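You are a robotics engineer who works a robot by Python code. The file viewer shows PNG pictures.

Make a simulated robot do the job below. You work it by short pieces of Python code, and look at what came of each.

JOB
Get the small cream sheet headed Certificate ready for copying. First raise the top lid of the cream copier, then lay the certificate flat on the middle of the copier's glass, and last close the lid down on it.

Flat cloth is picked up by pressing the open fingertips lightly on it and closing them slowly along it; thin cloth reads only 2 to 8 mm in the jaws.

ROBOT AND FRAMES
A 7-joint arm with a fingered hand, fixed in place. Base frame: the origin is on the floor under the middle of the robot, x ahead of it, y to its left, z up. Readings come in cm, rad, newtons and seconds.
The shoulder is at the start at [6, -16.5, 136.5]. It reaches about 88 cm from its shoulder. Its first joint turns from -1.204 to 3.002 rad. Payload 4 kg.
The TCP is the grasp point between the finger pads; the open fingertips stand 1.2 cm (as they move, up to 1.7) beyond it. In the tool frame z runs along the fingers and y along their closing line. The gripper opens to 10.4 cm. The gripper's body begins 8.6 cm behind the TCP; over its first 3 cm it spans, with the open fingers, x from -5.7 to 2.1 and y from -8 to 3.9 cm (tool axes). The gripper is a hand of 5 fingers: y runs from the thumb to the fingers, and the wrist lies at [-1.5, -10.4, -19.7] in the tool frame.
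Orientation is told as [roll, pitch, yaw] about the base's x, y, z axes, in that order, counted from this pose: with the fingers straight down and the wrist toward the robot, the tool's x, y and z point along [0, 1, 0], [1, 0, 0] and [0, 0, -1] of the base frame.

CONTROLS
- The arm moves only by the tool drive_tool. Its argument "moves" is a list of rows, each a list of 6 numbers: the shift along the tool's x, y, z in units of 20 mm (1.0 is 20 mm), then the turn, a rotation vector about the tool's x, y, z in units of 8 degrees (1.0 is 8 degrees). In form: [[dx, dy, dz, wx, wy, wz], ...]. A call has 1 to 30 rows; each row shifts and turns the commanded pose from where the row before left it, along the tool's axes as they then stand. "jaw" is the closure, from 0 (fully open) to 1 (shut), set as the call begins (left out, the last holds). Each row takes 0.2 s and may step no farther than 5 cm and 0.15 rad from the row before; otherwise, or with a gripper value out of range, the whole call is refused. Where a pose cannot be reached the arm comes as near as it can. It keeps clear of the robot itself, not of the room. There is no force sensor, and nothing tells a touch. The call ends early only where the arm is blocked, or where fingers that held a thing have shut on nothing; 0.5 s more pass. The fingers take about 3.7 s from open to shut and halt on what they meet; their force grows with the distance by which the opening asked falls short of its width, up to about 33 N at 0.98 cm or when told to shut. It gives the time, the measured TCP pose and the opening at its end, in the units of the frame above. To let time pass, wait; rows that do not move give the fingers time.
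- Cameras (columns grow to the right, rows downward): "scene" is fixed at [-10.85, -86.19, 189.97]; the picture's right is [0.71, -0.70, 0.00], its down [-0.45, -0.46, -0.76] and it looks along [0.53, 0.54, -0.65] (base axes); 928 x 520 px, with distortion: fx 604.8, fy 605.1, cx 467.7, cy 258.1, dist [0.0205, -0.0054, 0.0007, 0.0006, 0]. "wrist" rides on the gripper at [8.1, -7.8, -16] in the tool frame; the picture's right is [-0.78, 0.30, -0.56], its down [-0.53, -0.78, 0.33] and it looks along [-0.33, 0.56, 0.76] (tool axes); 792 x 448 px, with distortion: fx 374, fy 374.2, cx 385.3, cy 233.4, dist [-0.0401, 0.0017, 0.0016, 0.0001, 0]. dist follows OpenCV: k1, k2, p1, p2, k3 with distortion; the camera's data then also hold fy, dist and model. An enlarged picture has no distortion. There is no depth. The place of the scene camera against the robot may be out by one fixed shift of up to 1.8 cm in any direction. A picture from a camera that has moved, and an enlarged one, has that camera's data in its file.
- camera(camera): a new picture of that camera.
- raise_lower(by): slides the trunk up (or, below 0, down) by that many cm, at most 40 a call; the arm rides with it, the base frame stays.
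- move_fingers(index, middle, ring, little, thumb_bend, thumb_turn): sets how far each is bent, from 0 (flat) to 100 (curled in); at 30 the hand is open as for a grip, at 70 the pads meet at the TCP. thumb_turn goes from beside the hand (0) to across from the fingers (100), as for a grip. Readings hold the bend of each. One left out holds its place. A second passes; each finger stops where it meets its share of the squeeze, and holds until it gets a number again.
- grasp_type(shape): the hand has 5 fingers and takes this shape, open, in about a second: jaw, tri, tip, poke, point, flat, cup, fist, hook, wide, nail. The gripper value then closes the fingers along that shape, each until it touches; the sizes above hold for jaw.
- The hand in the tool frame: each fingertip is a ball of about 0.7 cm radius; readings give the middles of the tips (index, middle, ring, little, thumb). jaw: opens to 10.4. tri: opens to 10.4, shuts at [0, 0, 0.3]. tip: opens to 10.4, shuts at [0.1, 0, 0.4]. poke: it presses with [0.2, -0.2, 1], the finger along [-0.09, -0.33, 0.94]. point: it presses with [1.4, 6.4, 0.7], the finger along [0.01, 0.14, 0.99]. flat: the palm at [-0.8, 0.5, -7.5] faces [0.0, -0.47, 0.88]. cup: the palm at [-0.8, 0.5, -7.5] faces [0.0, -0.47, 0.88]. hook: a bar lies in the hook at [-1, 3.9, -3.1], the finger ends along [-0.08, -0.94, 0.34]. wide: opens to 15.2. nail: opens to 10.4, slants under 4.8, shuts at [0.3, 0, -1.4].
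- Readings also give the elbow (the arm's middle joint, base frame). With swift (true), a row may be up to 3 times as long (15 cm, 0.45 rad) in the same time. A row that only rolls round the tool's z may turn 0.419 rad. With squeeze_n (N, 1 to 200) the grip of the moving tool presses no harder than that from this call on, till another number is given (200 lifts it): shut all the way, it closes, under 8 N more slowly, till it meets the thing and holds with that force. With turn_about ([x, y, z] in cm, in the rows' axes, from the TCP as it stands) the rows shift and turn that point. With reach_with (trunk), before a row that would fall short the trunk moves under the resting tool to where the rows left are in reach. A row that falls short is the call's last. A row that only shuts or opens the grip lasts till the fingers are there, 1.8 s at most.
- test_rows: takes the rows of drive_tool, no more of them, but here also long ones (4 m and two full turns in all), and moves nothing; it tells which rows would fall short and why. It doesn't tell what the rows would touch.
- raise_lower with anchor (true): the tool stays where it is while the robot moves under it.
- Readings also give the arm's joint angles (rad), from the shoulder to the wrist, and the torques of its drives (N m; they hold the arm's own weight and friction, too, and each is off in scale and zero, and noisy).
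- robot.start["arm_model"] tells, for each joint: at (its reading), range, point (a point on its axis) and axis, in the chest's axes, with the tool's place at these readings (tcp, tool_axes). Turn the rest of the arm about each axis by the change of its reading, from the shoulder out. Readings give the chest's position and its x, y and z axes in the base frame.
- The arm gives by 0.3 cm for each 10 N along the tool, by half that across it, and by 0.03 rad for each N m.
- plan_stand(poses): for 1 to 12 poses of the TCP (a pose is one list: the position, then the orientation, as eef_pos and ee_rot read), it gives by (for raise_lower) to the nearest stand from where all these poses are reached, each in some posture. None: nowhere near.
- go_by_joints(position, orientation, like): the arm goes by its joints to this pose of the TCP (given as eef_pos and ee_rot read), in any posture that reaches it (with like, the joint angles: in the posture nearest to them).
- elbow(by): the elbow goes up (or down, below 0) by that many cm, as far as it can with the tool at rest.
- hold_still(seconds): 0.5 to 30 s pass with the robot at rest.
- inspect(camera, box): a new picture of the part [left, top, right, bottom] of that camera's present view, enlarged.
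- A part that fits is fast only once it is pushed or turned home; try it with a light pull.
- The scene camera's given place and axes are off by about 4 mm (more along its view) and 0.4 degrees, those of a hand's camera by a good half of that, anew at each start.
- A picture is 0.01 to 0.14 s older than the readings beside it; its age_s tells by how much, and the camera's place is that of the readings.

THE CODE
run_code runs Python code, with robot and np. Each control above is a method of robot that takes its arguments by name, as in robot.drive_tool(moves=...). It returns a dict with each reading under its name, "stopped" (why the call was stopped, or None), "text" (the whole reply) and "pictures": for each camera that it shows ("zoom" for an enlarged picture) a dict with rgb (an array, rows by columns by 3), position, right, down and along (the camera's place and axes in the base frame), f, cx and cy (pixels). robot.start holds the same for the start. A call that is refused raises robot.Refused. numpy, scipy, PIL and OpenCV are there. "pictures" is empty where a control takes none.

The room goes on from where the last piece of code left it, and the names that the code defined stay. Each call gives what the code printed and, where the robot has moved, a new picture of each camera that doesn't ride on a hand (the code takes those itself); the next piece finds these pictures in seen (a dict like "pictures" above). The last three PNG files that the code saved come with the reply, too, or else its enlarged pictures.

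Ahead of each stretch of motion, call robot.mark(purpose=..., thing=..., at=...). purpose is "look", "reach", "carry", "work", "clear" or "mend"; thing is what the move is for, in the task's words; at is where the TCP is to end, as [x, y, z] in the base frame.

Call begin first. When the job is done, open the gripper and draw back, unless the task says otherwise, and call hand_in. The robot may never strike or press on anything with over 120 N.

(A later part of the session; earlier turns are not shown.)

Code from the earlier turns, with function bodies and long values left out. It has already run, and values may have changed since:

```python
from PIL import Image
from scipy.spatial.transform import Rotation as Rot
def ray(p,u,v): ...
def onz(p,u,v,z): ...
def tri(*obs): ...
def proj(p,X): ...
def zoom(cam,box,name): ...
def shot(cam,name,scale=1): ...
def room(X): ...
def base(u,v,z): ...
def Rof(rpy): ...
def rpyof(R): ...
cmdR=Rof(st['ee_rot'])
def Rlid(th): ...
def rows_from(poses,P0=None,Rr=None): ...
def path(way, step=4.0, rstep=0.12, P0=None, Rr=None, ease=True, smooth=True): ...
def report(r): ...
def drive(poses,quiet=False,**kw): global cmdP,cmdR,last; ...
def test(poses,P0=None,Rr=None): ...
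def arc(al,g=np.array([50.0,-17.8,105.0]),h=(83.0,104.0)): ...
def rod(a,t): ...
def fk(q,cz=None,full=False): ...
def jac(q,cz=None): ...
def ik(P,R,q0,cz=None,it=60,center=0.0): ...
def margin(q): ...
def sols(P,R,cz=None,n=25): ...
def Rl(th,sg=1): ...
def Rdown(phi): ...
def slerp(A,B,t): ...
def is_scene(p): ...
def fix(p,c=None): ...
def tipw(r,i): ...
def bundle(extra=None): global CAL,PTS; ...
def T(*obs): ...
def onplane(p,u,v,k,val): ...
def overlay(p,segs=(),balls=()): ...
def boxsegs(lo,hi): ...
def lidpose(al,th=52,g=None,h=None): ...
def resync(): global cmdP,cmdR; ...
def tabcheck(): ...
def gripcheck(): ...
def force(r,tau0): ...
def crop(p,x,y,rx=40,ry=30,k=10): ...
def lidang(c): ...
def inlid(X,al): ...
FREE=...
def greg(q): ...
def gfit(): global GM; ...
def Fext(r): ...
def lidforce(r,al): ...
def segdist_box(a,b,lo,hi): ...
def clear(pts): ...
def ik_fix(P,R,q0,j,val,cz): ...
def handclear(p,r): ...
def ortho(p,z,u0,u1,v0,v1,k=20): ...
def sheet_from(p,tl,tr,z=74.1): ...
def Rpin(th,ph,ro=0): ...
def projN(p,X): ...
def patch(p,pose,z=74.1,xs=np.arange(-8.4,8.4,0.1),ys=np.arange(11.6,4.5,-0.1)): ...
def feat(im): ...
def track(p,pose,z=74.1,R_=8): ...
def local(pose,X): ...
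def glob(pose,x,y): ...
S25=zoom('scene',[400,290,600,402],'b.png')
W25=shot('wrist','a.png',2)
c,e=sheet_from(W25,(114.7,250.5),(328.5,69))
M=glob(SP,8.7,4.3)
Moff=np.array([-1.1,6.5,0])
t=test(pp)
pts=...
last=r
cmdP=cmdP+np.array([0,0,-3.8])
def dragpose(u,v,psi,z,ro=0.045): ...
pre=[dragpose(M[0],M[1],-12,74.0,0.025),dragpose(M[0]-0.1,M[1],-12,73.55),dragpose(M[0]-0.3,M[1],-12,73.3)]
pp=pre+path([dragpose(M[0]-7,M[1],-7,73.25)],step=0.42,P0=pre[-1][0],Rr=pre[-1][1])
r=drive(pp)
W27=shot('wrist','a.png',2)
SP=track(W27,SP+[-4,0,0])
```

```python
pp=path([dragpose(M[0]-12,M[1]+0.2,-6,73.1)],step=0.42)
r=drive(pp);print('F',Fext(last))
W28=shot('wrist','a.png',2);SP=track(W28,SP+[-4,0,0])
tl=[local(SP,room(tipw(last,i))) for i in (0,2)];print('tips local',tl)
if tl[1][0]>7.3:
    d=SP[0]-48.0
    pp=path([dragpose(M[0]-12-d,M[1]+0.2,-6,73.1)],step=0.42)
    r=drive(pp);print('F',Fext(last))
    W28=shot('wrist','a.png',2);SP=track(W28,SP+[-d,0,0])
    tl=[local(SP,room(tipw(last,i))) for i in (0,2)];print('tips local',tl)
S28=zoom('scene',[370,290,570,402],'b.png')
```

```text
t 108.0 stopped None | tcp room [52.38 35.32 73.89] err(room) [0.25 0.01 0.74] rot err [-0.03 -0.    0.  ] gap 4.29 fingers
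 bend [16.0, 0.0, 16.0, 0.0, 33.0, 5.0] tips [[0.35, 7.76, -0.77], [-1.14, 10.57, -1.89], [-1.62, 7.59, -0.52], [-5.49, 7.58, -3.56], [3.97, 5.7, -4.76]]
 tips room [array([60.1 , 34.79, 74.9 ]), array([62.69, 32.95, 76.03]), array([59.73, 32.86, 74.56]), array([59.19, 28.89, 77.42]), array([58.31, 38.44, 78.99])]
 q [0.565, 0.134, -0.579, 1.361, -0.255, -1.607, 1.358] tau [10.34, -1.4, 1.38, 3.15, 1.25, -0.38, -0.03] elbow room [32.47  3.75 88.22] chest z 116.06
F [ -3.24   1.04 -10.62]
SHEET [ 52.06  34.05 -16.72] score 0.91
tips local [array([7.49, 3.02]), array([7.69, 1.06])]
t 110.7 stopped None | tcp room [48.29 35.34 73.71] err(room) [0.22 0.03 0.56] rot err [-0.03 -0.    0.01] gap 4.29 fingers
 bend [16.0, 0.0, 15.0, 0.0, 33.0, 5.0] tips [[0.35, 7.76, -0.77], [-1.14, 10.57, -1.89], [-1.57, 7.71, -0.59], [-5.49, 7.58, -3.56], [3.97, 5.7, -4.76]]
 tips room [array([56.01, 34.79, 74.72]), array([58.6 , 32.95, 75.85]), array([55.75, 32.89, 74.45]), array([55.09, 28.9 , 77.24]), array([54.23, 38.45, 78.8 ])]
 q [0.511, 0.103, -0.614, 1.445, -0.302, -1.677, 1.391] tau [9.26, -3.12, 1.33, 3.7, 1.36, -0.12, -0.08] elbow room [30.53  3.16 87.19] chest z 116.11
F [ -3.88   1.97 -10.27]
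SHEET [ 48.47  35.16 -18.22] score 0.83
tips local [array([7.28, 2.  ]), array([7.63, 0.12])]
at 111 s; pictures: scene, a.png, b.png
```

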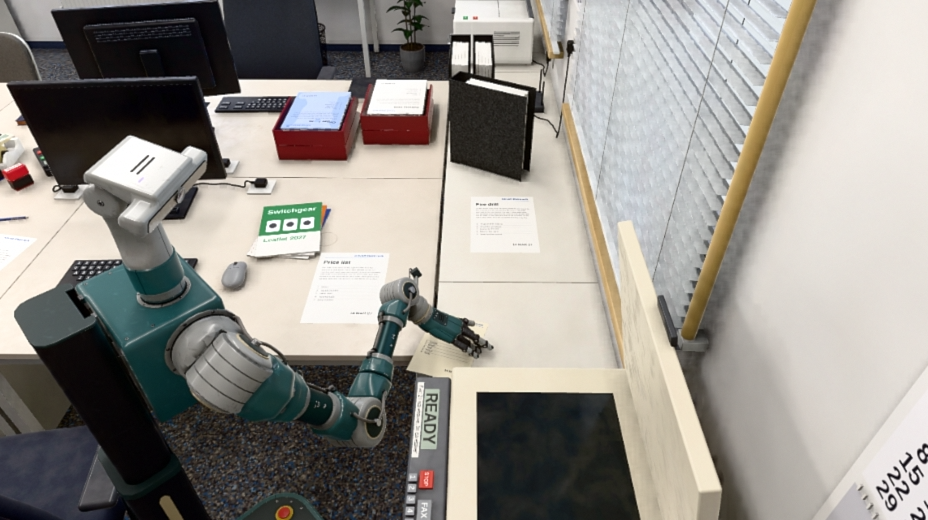

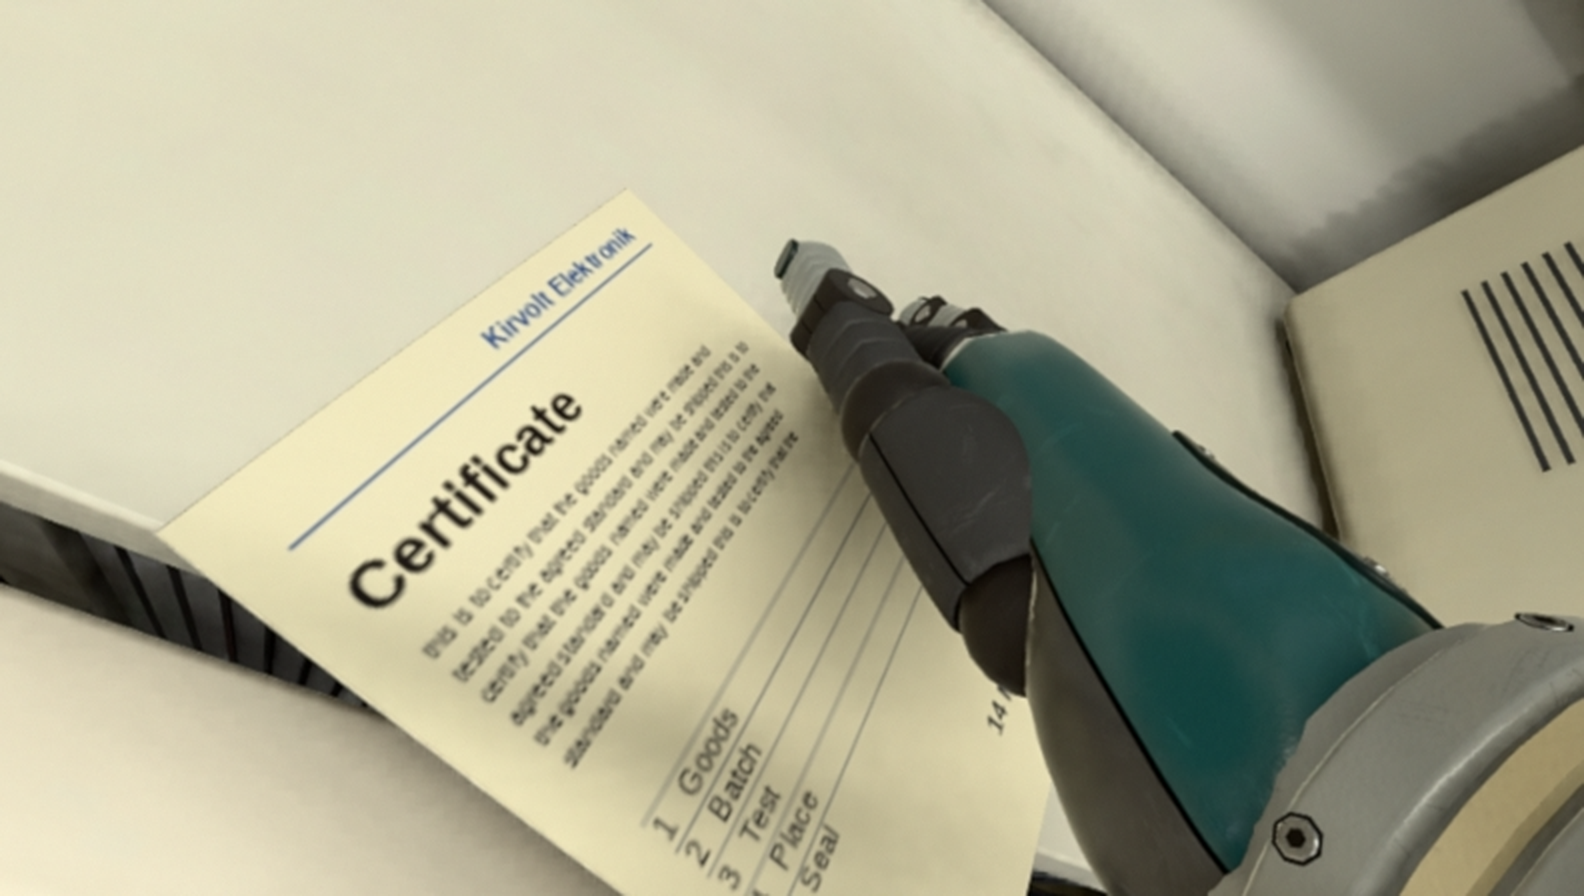

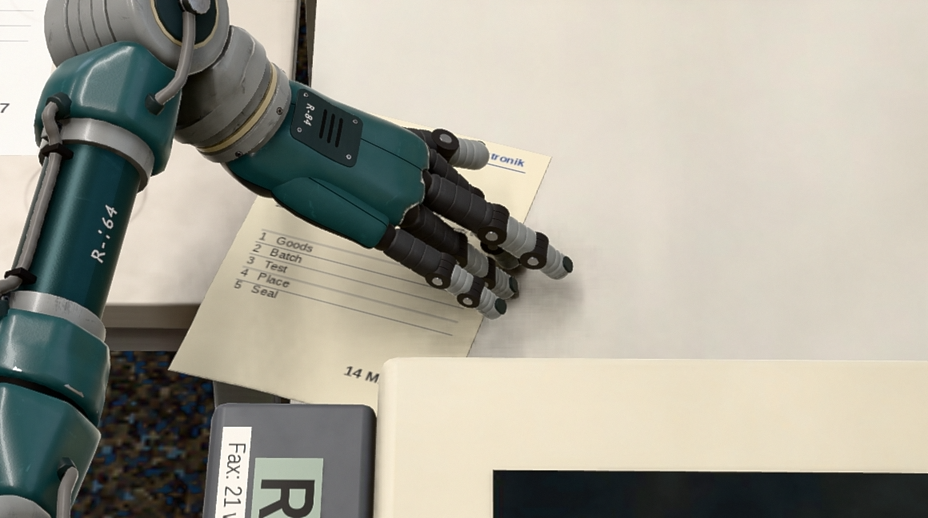

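```python
print('BL',onplane(S28,168.5,370,2,74.1),glob(SP,-7.4,-10.5),'TR',onplane(S28,552,156.5,2,74.1),glob(SP,7.4,10.5))
Rk=Rpin(30,18)
up=(cmdP+np.array([0,0,4.3])+base(0.4,0,0),Rdown(-6))
p1=path([up],step=1.6)
p2=path([(base(43,33,80.5),Rpin(72,2)),(base(37,28.3,78.3),Rpin(45,13)),(base(38.3,28.6,74.6),Rk)],step=3,rstep=0.1,P0=up[0],Rr=up[1])
print(len(p1),len(p2));t=test(p1+p2+[(base(41.1,29.5,74.2),Rk)])
q=np.array(last['joint angles']);cz=last['chest position'][2]
for i,(a,b) in enumerate(p2):
    q,e,pts=ik(a,b,q,cz,it=12,center=0.1)
    if i%2==0 or i==len(p2)-1: print(i,q,round(e,2),'elbow',room(pts[3]),'wrist',room(pts[5]),'thumb',room(a+b@[0,-4.5,0.3]),'cam',room(a+b@[8.1,-7.8,-16]))
```

```text
BL [38.01 27.35 74.1 ] [38.16 27.5 ] TR [58.68 42.85 74.1 ] [58.78 42.82]
3 13
every row is in reach
fingertips at the last pose, as now bent (base frame): [[52.9, -9.0, 81.3], [52.7, -10.4, 84.3], [52.2, -10.7, 81.1], [48.0, -13.0, 82.6], [50.6, -3.7, 81.4]]
0 [ 0.56  0.1  -0.62  1.52 -0.29 -1.8   1.31] 0.0 elbow [31.32  4.26 88.14] wrist [36.53 34.53 97.33] thumb [43.31 35.49 77.54] cam [40.15 43.86 93.73]
2 [ 0.49  0.14 -0.74  1.69 -0.44 -1.85  1.31] 0.0 elbow [30.54  2.25 86.97] wrist [30.64 32.62 97.25] thumb [40.46 34.06 78.8 ] cam [34.13 42.19 94.17]
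4 [ 0.41  0.18 -0.87  1.81 -0.62 -1.84  1.33] 0.0 elbow [29.61 -0.75 85.69] wrist [25.09 29.64 94.86] thumb [37.93 32.03 78.49] cam [28.33 39.48 92.44]
6 [ 0.3   0.25 -1.01  1.89 -0.85 -1.8   1.39] 0.0 elbow [28.38 -4.66 84.55] wrist [19.98 25.64 90.82] thumb [35.34 29.44 77.1 ] cam [22.86 35.76 89.2 ]
8 [ 0.23  0.3  -1.13  1.87 -1.07 -1.74  1.49] 0.0 elbow [27.63 -7.69 84.13] wrist [16.79 22.43 85.93] thumb [34.04 27.72 75.3 ] cam [19.14 32.77 85.03]
10 [ 0.21  0.33 -1.19  1.72 -1.26 -1.67  1.65] 0.0 elbow [27.64 -8.95 84.16] wrist [16.56 20.81 79.82] thumb [35.04 27.65 72.71] cam [18.33 31.3  79.76]
12 [ 0.21  0.33 -1.21  1.58 -1.37 -1.63  1.78] 0.0 elbow [27.62 -8.88 84.15] wrist [17.55 20.28 75.41] thumb [36.41 27.98 70.55] cam [18.91 30.82 75.85]
at 111 s; pictures: scene
```

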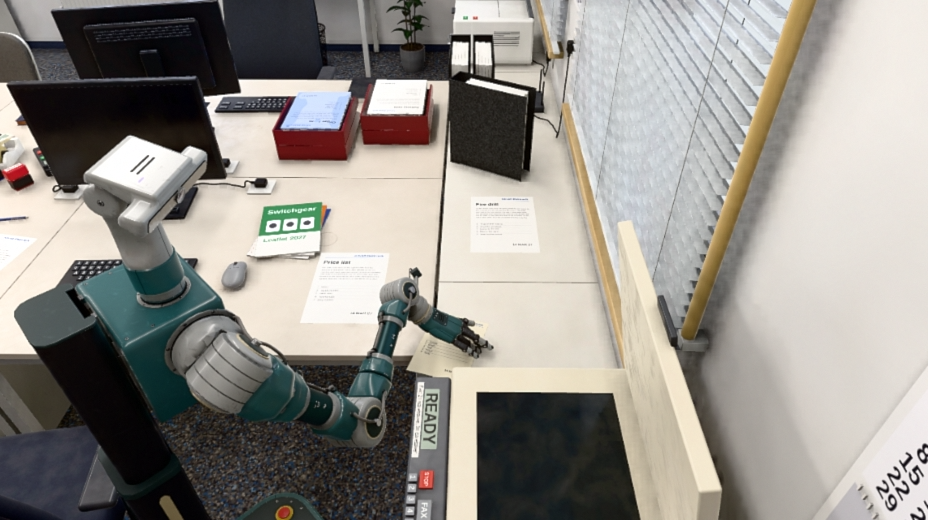

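```python
robot.mark(purpose='reach',thing='overhanging corner of the certificate',at=[float(x) for x in base(41.1,29.5,74.2)])
P0=cmdP.copy();Rr=cmdR.copy()
r=drive([(P0+base(0.3,0,0.4),Rr),(P0+base(0.7,0,1.2),Rr),(P0+base(0.8,0,2.6),Rr),(P0+base(0.3,0,4.0),Rdown(-6)),(P0+base(-0.4,-0.2,4.8),Rdown(-6))],quiet=True)
r=robot.grasp_type(shape='tri');last=r;report(r)
W29=shot('wrist','c.png',2);SP=track(W29,SP)
K=glob(SP,-5.2,-7.7);print('pinch',K)
if abs(K[0]-41.1)<1.5 and abs(K[1]-29.5)<1.2:
    dK=base(K[0]-41.1,K[1]-29.5,0)
    p2=path([(base(43,33,80.5),Rpin(72,2)),(base(37,28.3,78.3)+dK,Rpin(45,13)),(base(38.3,28.6,74.6)+dK,Rk)],step=3,rstep=0.1)
    r=drive(p2,jaw=0.3,squeeze_n=10)
    W30=shot('wrist','a.png',2)
    S30=zoom('scene',[320,300,520,412],'b.png')
```

```text
t 113.2 stopped None | tcp room [47.76 35.15 78.05] err(room) [0.09 0.04 0.1 ] rot err [-0. -0.  0.] gap 9.7 tri
 bend [31.0, 30.0, 92.0, 92.0, 32.0, 88.0] tips [[0.96, 5.93, 0.11], [-0.87, 6.01, 0.25], [-2.59, -0.78, -5.15], [-3.78, -0.8, -5.52], [0.7, -5.38, 0.34]]
 tips room [array([53.76, 35.46, 77.96]), array([53.65, 33.63, 77.82]), array([46.69, 32.66, 83.2 ]), array([46.54, 31.48, 83.57]), array([42.49, 36.43, 77.69])]
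 q [0.56, 0.093, -0.595, 1.522, -0.279, -1.826, 1.304] tau [15.15, -1.06, 2.52, 6.37, -0.71, 0.14, -0.14] elbow room [31.23  4.59 88.38] chest z 116.16
SHEET [ 48.31  35.   -17.72] score 0.84
pinch [41.02 29.25]
t 116.4 stopped None | tcp room [38.08 28.27 74.65] err(room) [-0.13 -0.08  0.05] rot err [ 0.   -0.01  0.  ] gap 7.23 tri
 bend [42.0, 42.0, 95.0, 96.0, 43.0, 99.0] tips [[0.9, 4.33, 0.41], [-0.84, 4.38, 0.41], [-2.57, -0.69, -5.56], [-3.66, -0.78, -6.06], [-0.04, -4.47, 0.34]]
 tips room [array([40.22, 29.89, 78.19]), array([40.77, 28.24, 78.23]), array([33.95, 24.26, 76.85]), array([33.82, 23.08, 77.02]), array([36.24, 27.64, 70.61])]
 q [0.176, 0.321, -1.185, 1.588, -1.396, -1.62, 1.772] tau [7.59, -0.16, 2.72, 6.33, -1.11, -0.18, -0.14] elbow room [26.67 -9.25 83.86] chest z 116.07
at 116 s; pictures: scene, c.png, a.png, b.png
```

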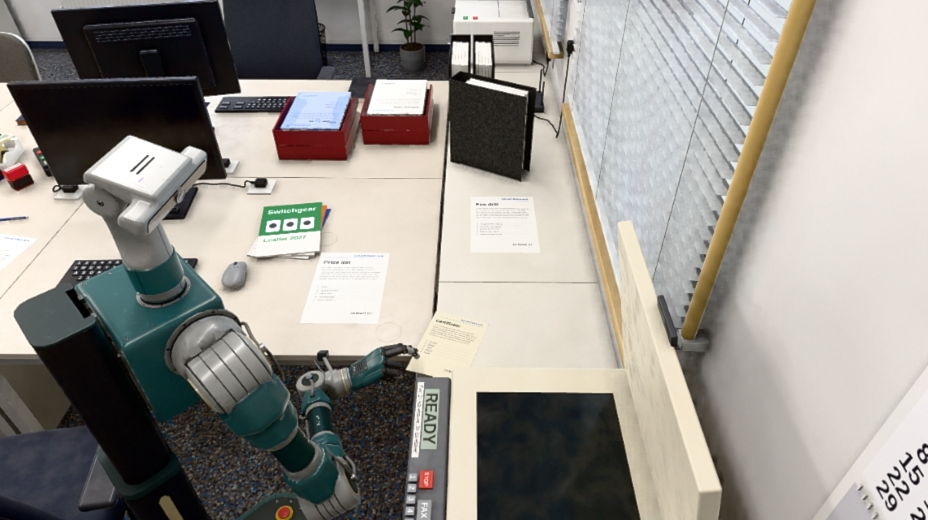

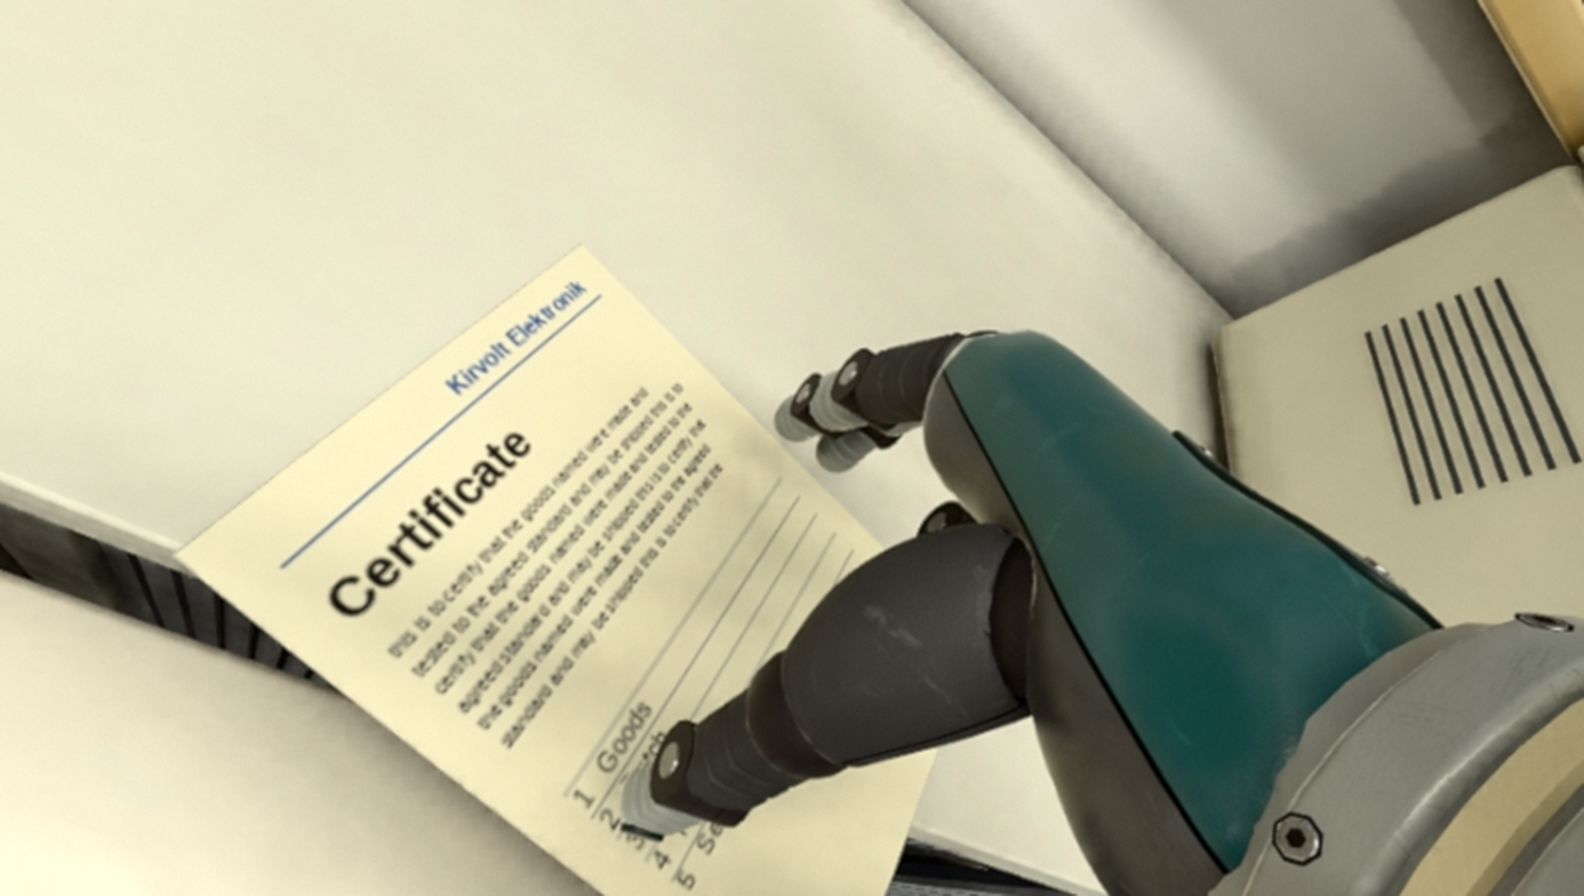

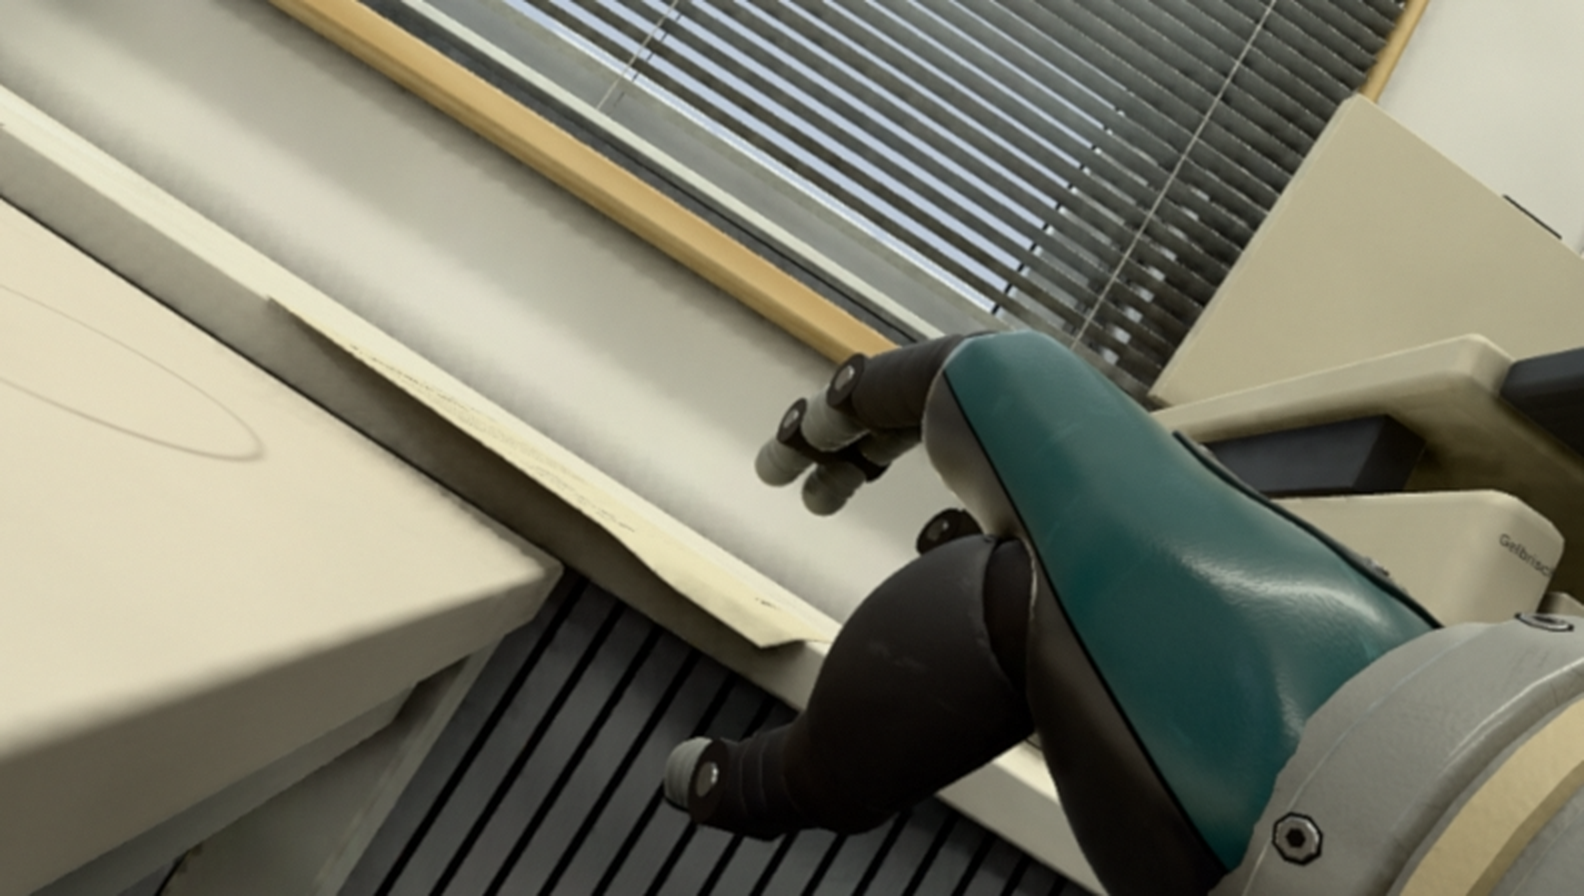

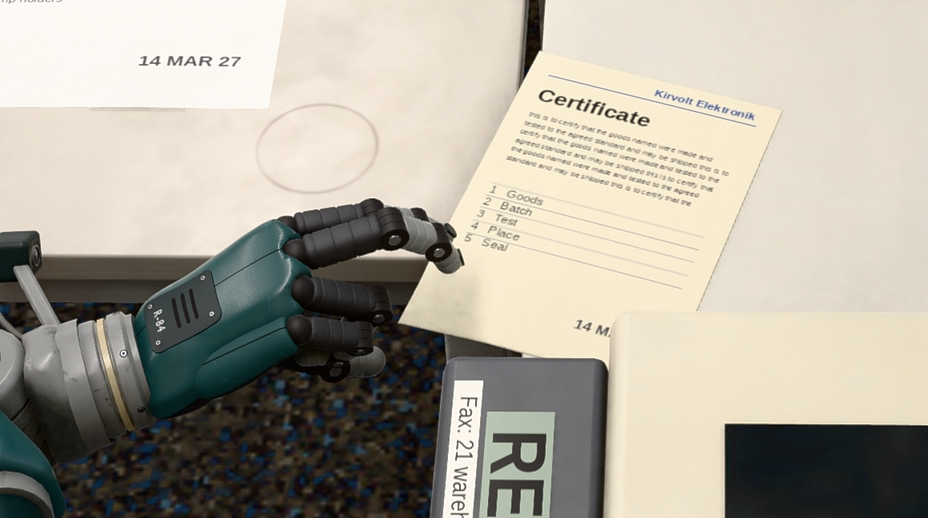

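```python
FREE.append((last['joint angles'],last['joint torques']));gfit()
W30z=zoom('wrist',[260,220,460,340],'a.png')
print(T((W30,381,323.5),(S30,399,323)))
SP=track(S30,SP)
Image.fromarray(ortho(S30,74.1,34,62,20,50,30)).save('b.png')
```

```text
masses [ 6.53 -0.95  1.21  1.79 -0.15 -0.2 ] rms 0.8977210039776476
(array([37.89, 27.52, 73.79]), [0.11, 0.11])
SHEET [ 48.28  35.22 -18.22] score 0.88
at 116 s; pictures: a.png, b.png
```

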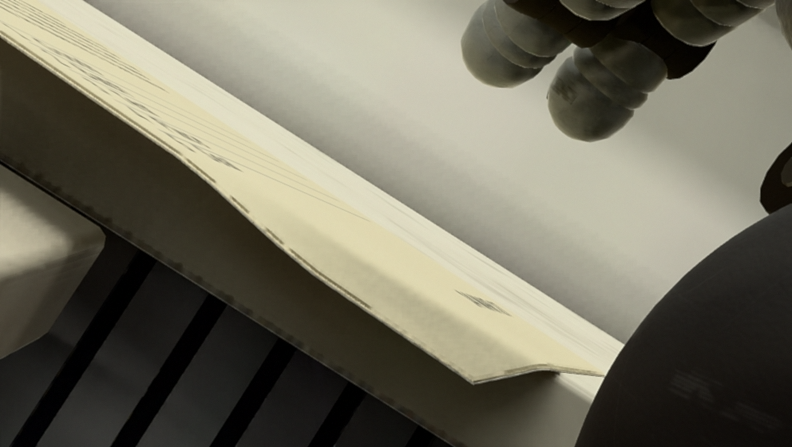

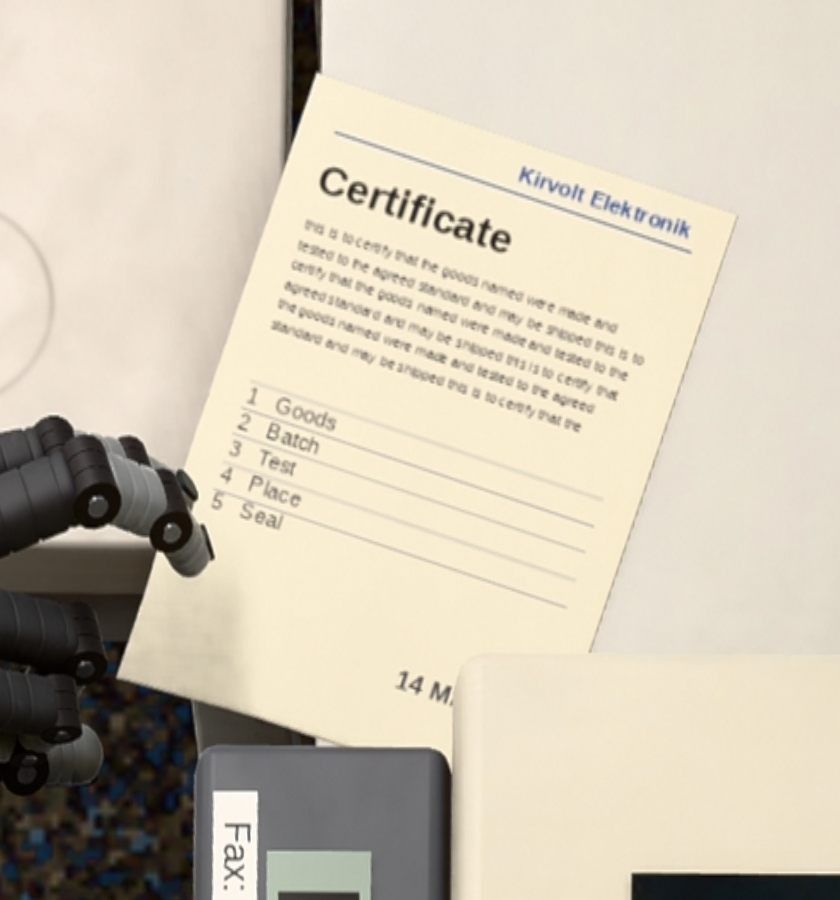

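```python
K=glob(SP,-4.7,-7.5);print(K)
Kt=base(K[0],K[1],74.0)-Rk[:,2]*0.37
robot.mark(purpose='reach',thing='overhanging corner of the certificate',at=[float(x) for x in Kt])
pp=path([(Kt,Rk)],step=1.1)
r=drive(pp,jaw=0.45,quiet=True)
r=drive([(Kt,Rk)]*4,jaw=1.0,squeeze_n=12)
W31=shot('wrist','a.png',2)
S31=zoom('scene',[320,300,520,412],'b.png')
W31z=zoom('wrist',[290,230,470,340],'c.png')
```

```text
[41.47 29.57]
t 121.3 stopped None | tcp room [41.06 29.33 74.23] err(room) [-0.1  -0.14  0.05] rot err [ 0.   -0.01  0.  ] gap 0.23 tri
 bend [71.0, 71.0, 100.0, 100.0, 68.0, 100.0] tips [[0.87, 0.35, 0.37], [-0.89, 0.34, 0.2], [-2.58, -0.62, -6.44], [-3.72, -0.6, -7.02], [0.1, -0.86, 0.2]]
 tips room [array([41.27, 30.31, 74.35]), array([41.66, 28.59, 74.42]), array([36.24, 25.09, 76.94]), array([36.12, 23.86, 77.25]), array([40.79, 29.35, 73.39])]
 q [0.216, 0.326, -1.148, 1.538, -1.356, -1.564, 1.803] tau [8.7, 0.8, 3.14, 5.13, -0.81, -0.27, -0.11] elbow room [28.1  -8.93 84.08] chest z 116.07
at 121 s; pictures: scene, a.png, b.png, c.png
```

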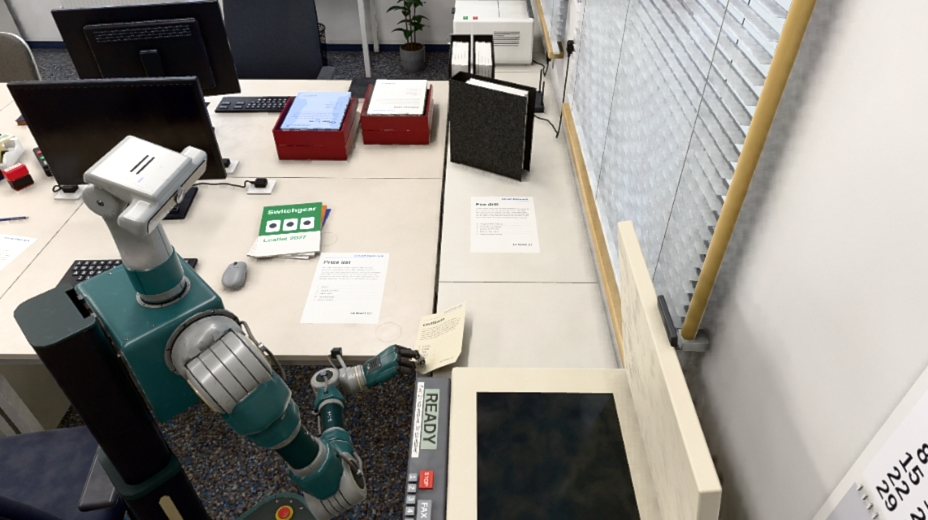

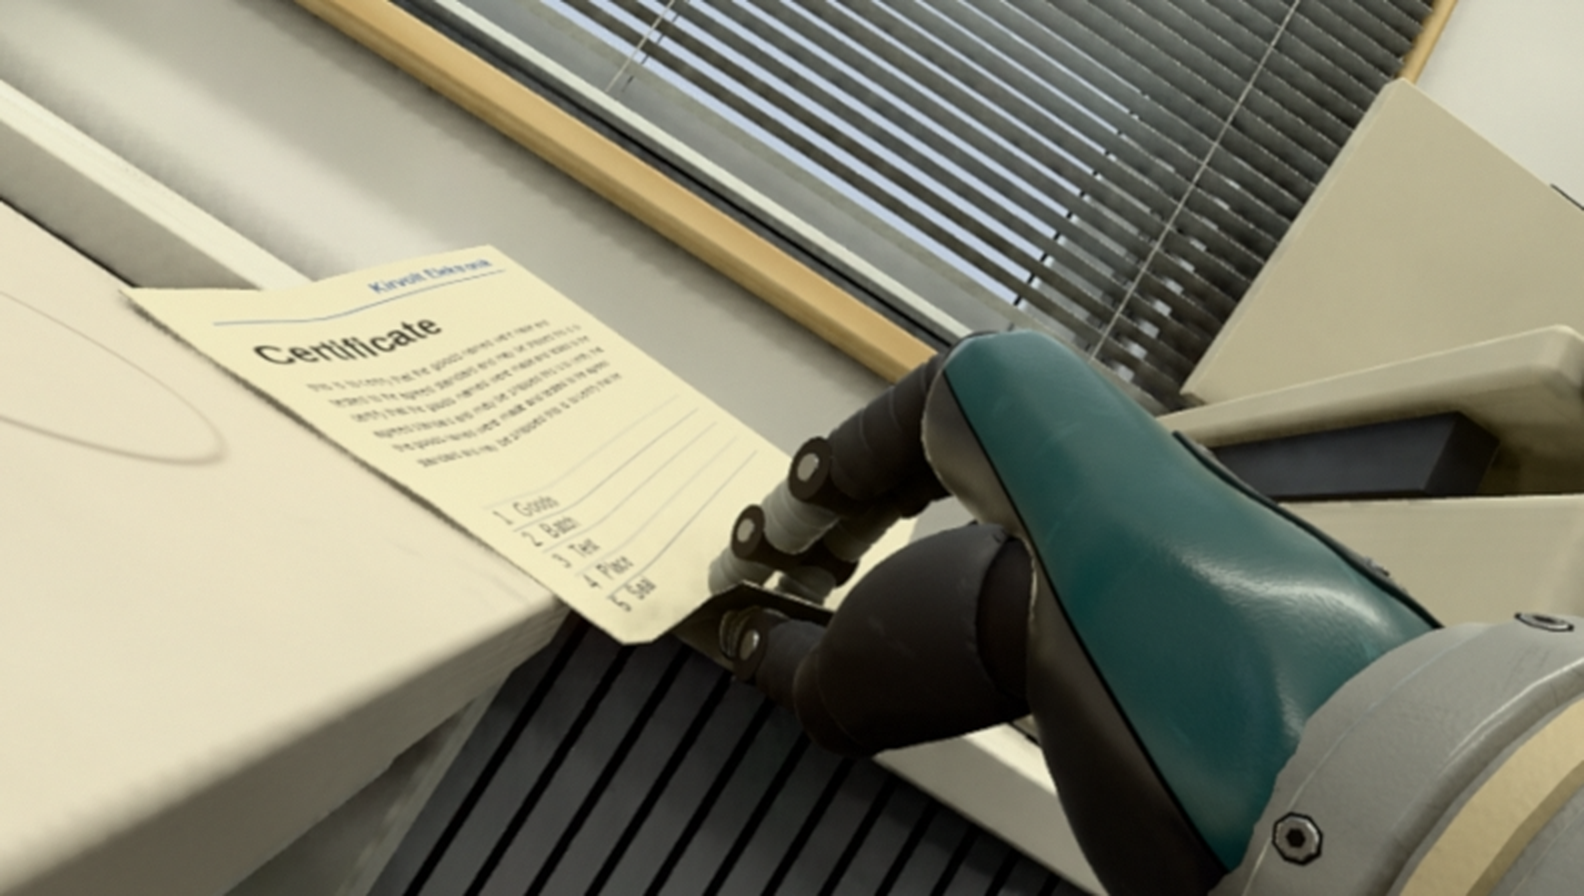

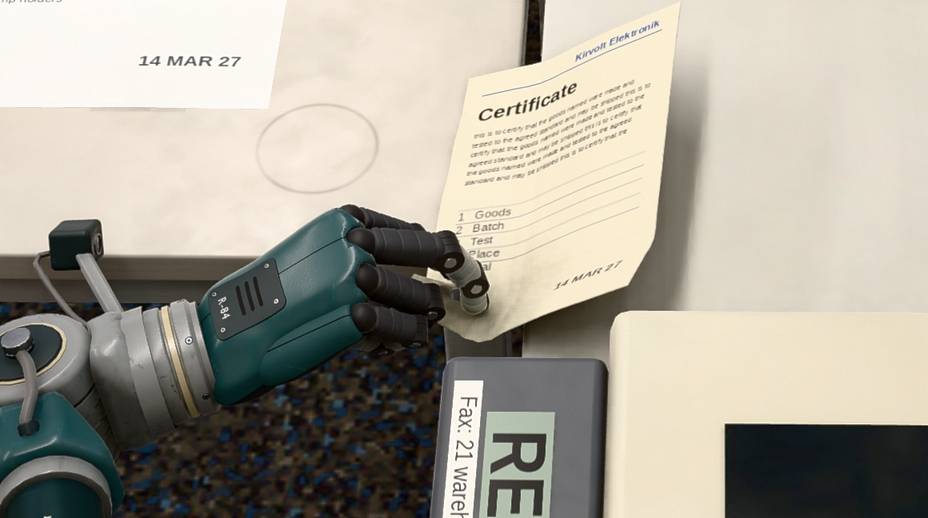

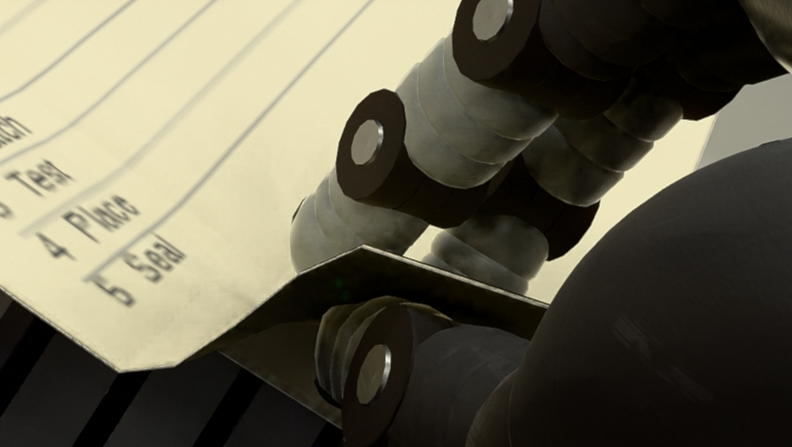

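```python
robot.mark(purpose='carry',thing='small cream sheet headed Certificate',at=[float(x) for x in base(61.7,-25.5,107)])
P0=cmdP.copy()
pp=path([(P0+base(0.3,0,4),Rk),(P0+base(3,-0.5,9),Rk),(P0+base(7,-1,13),Rk)],step=1.8)
t=test(pp)
r=drive(pp)
pts=fk(np.array(last['joint angles']),last['chest position'][2],True)[2];print('clear',clear(pts))
W32=shot('wrist','a.png',2)
S32=zoom('scene',[320,230,560,400],'b.png')
W32z=zoom('wrist',[290,230,470,340],'c.png')
```

```text
every row is in reach
fingertips at the last pose, as now bent (base frame): [[55.1, -12.9, 87.2], [54.1, -14.5, 87.4], [47.8, -13.1, 89.9], [46.9, -14.0, 90.1], [54.0, -13.4, 86.4]]
t 124.0 stopped None | tcp room [47.93 28.24 87.25] err(room) [-0.23 -0.23  0.06] rot err [-0.   -0.01  0.  ] gap 0.24 tri
 bend [71.0, 71.0, 100.0, 100.0, 68.0, 100.0] tips [[0.93, 0.32, 0.31], [-0.93, 0.56, 0.26], [-2.55, -0.48, -6.6], [-3.67, -0.53, -7.14], [0.03, -0.68, 0.06]]
 tips room [array([48.06, 29.26, 87.37]), array([48.7 , 27.51, 87.61]), array([43.02, 24.02, 90.12]), array([42.88, 22.8 , 90.35]), array([47.65, 28.18, 86.63])]
 q [0.319, 0.517, -1.018, 1.929, -1.152, -1.51, 1.504] tau [9.69, 1.89, 3.96, 5.65, -1.34, -0.02, -0.06] elbow room [ 34.11 -11.41  87.33] chest z 116.02
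clear 11.4
at 124 s; pictures: scene, a.png, b.png, c.png
```

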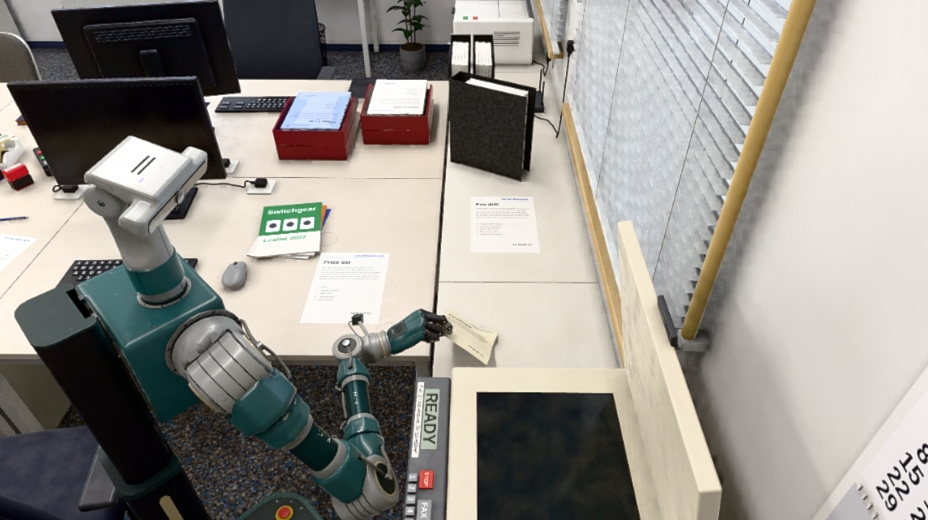

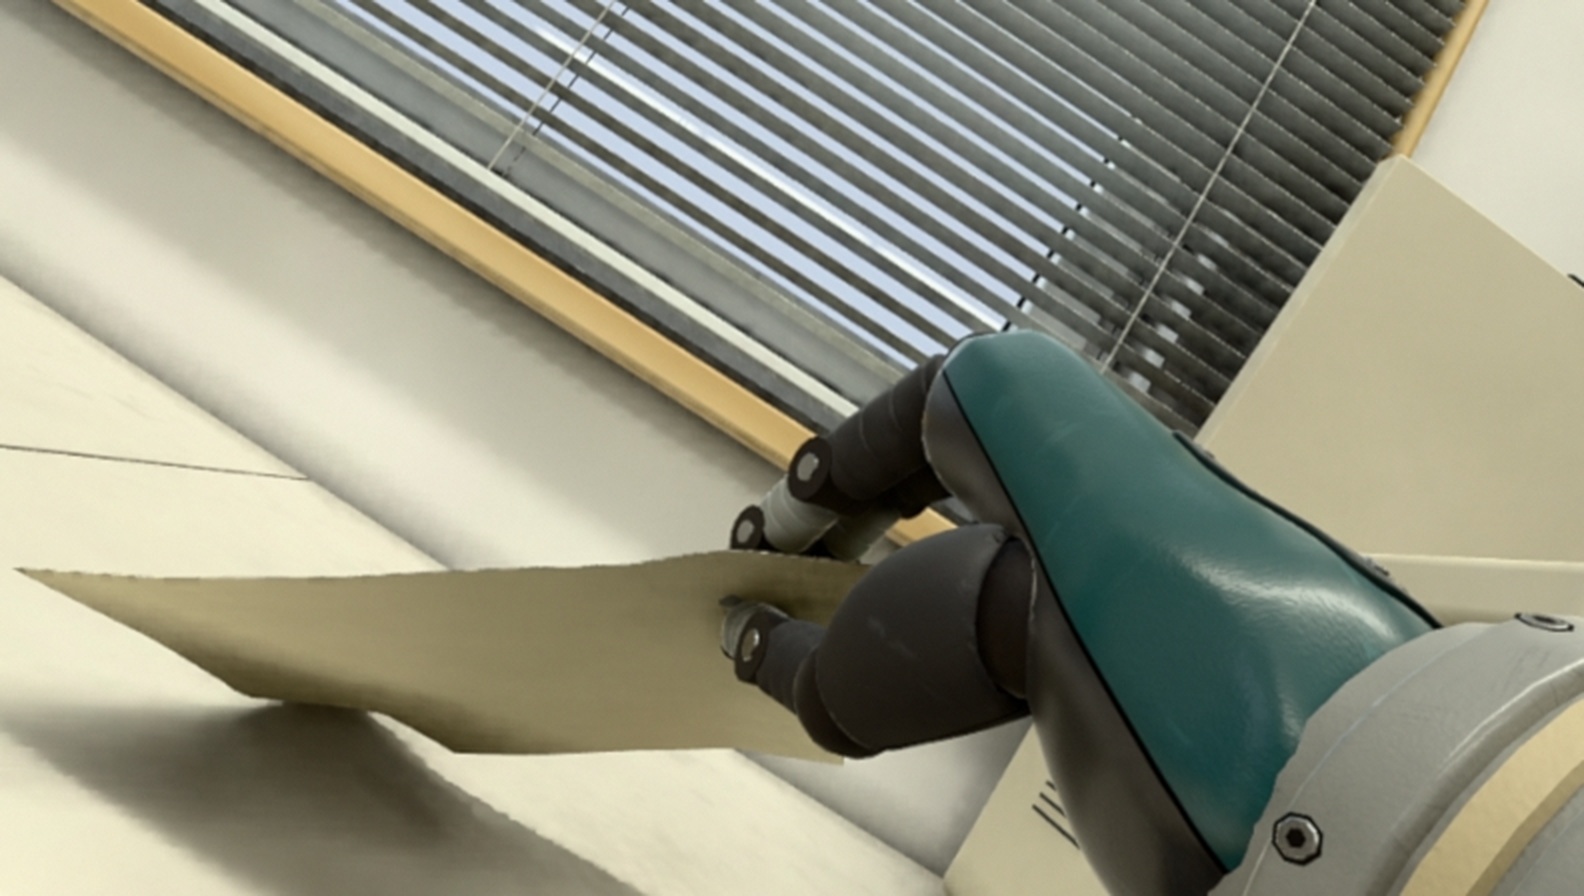

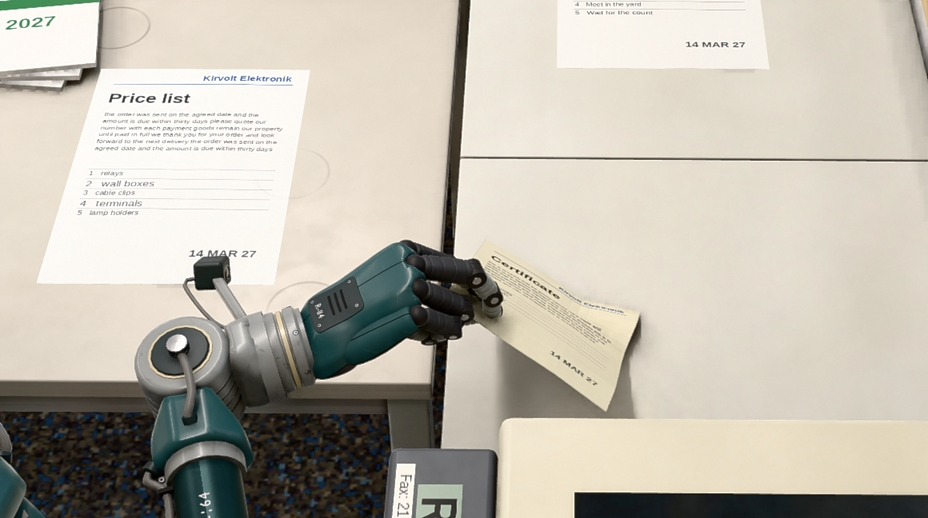

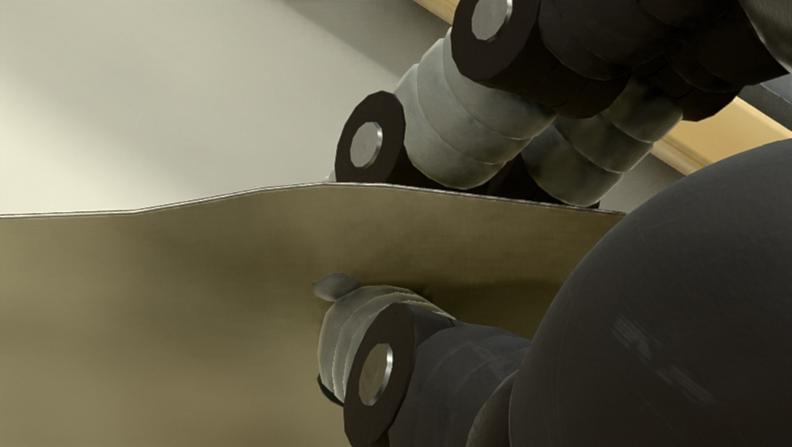

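```python
r=robot.raise_lower(by=22);last=r;cmdP=cmdP+np.array([0,0,22.]);report(r)
R33=dict(last)
W33=shot('wrist','a.png',2)
S33=zoom('scene',[380,190,580,330],'b.png')
```

```text
t 127.2 stopped None | tcp room [ 48.11  28.29 109.19] err(room) [-0.06 -0.18  0.  ] rot err [-0.   -0.01  0.  ] gap 0.17 tri
 bend [71.0, 71.0, 100.0, 100.0, 68.0, 100.0] tips [[0.77, 0.37, 0.28], [-0.95, 0.49, 0.21], [-2.55, -0.48, -6.6], [-3.67, -0.53, -7.14], [0.0, -0.66, 0.2]]
 tips room [array([ 48.29,  29.15, 109.37]), array([ 48.8 ,  27.51, 109.51]), array([ 43.19,  24.06, 112.06]), array([ 43.06,  22.85, 112.29]), array([ 47.97,  28.24, 108.52])]
 q [0.323, 0.518, -1.023, 1.925, -1.15, -1.513, 1.508] tau [10.41, 2.03, 4.56, 6.19, -1.19, -0.04, -0.14] elbow room [ 33.87 -11.05 109.68] chest z 138.13
at 127 s; pictures: scene, a.png, b.png
```

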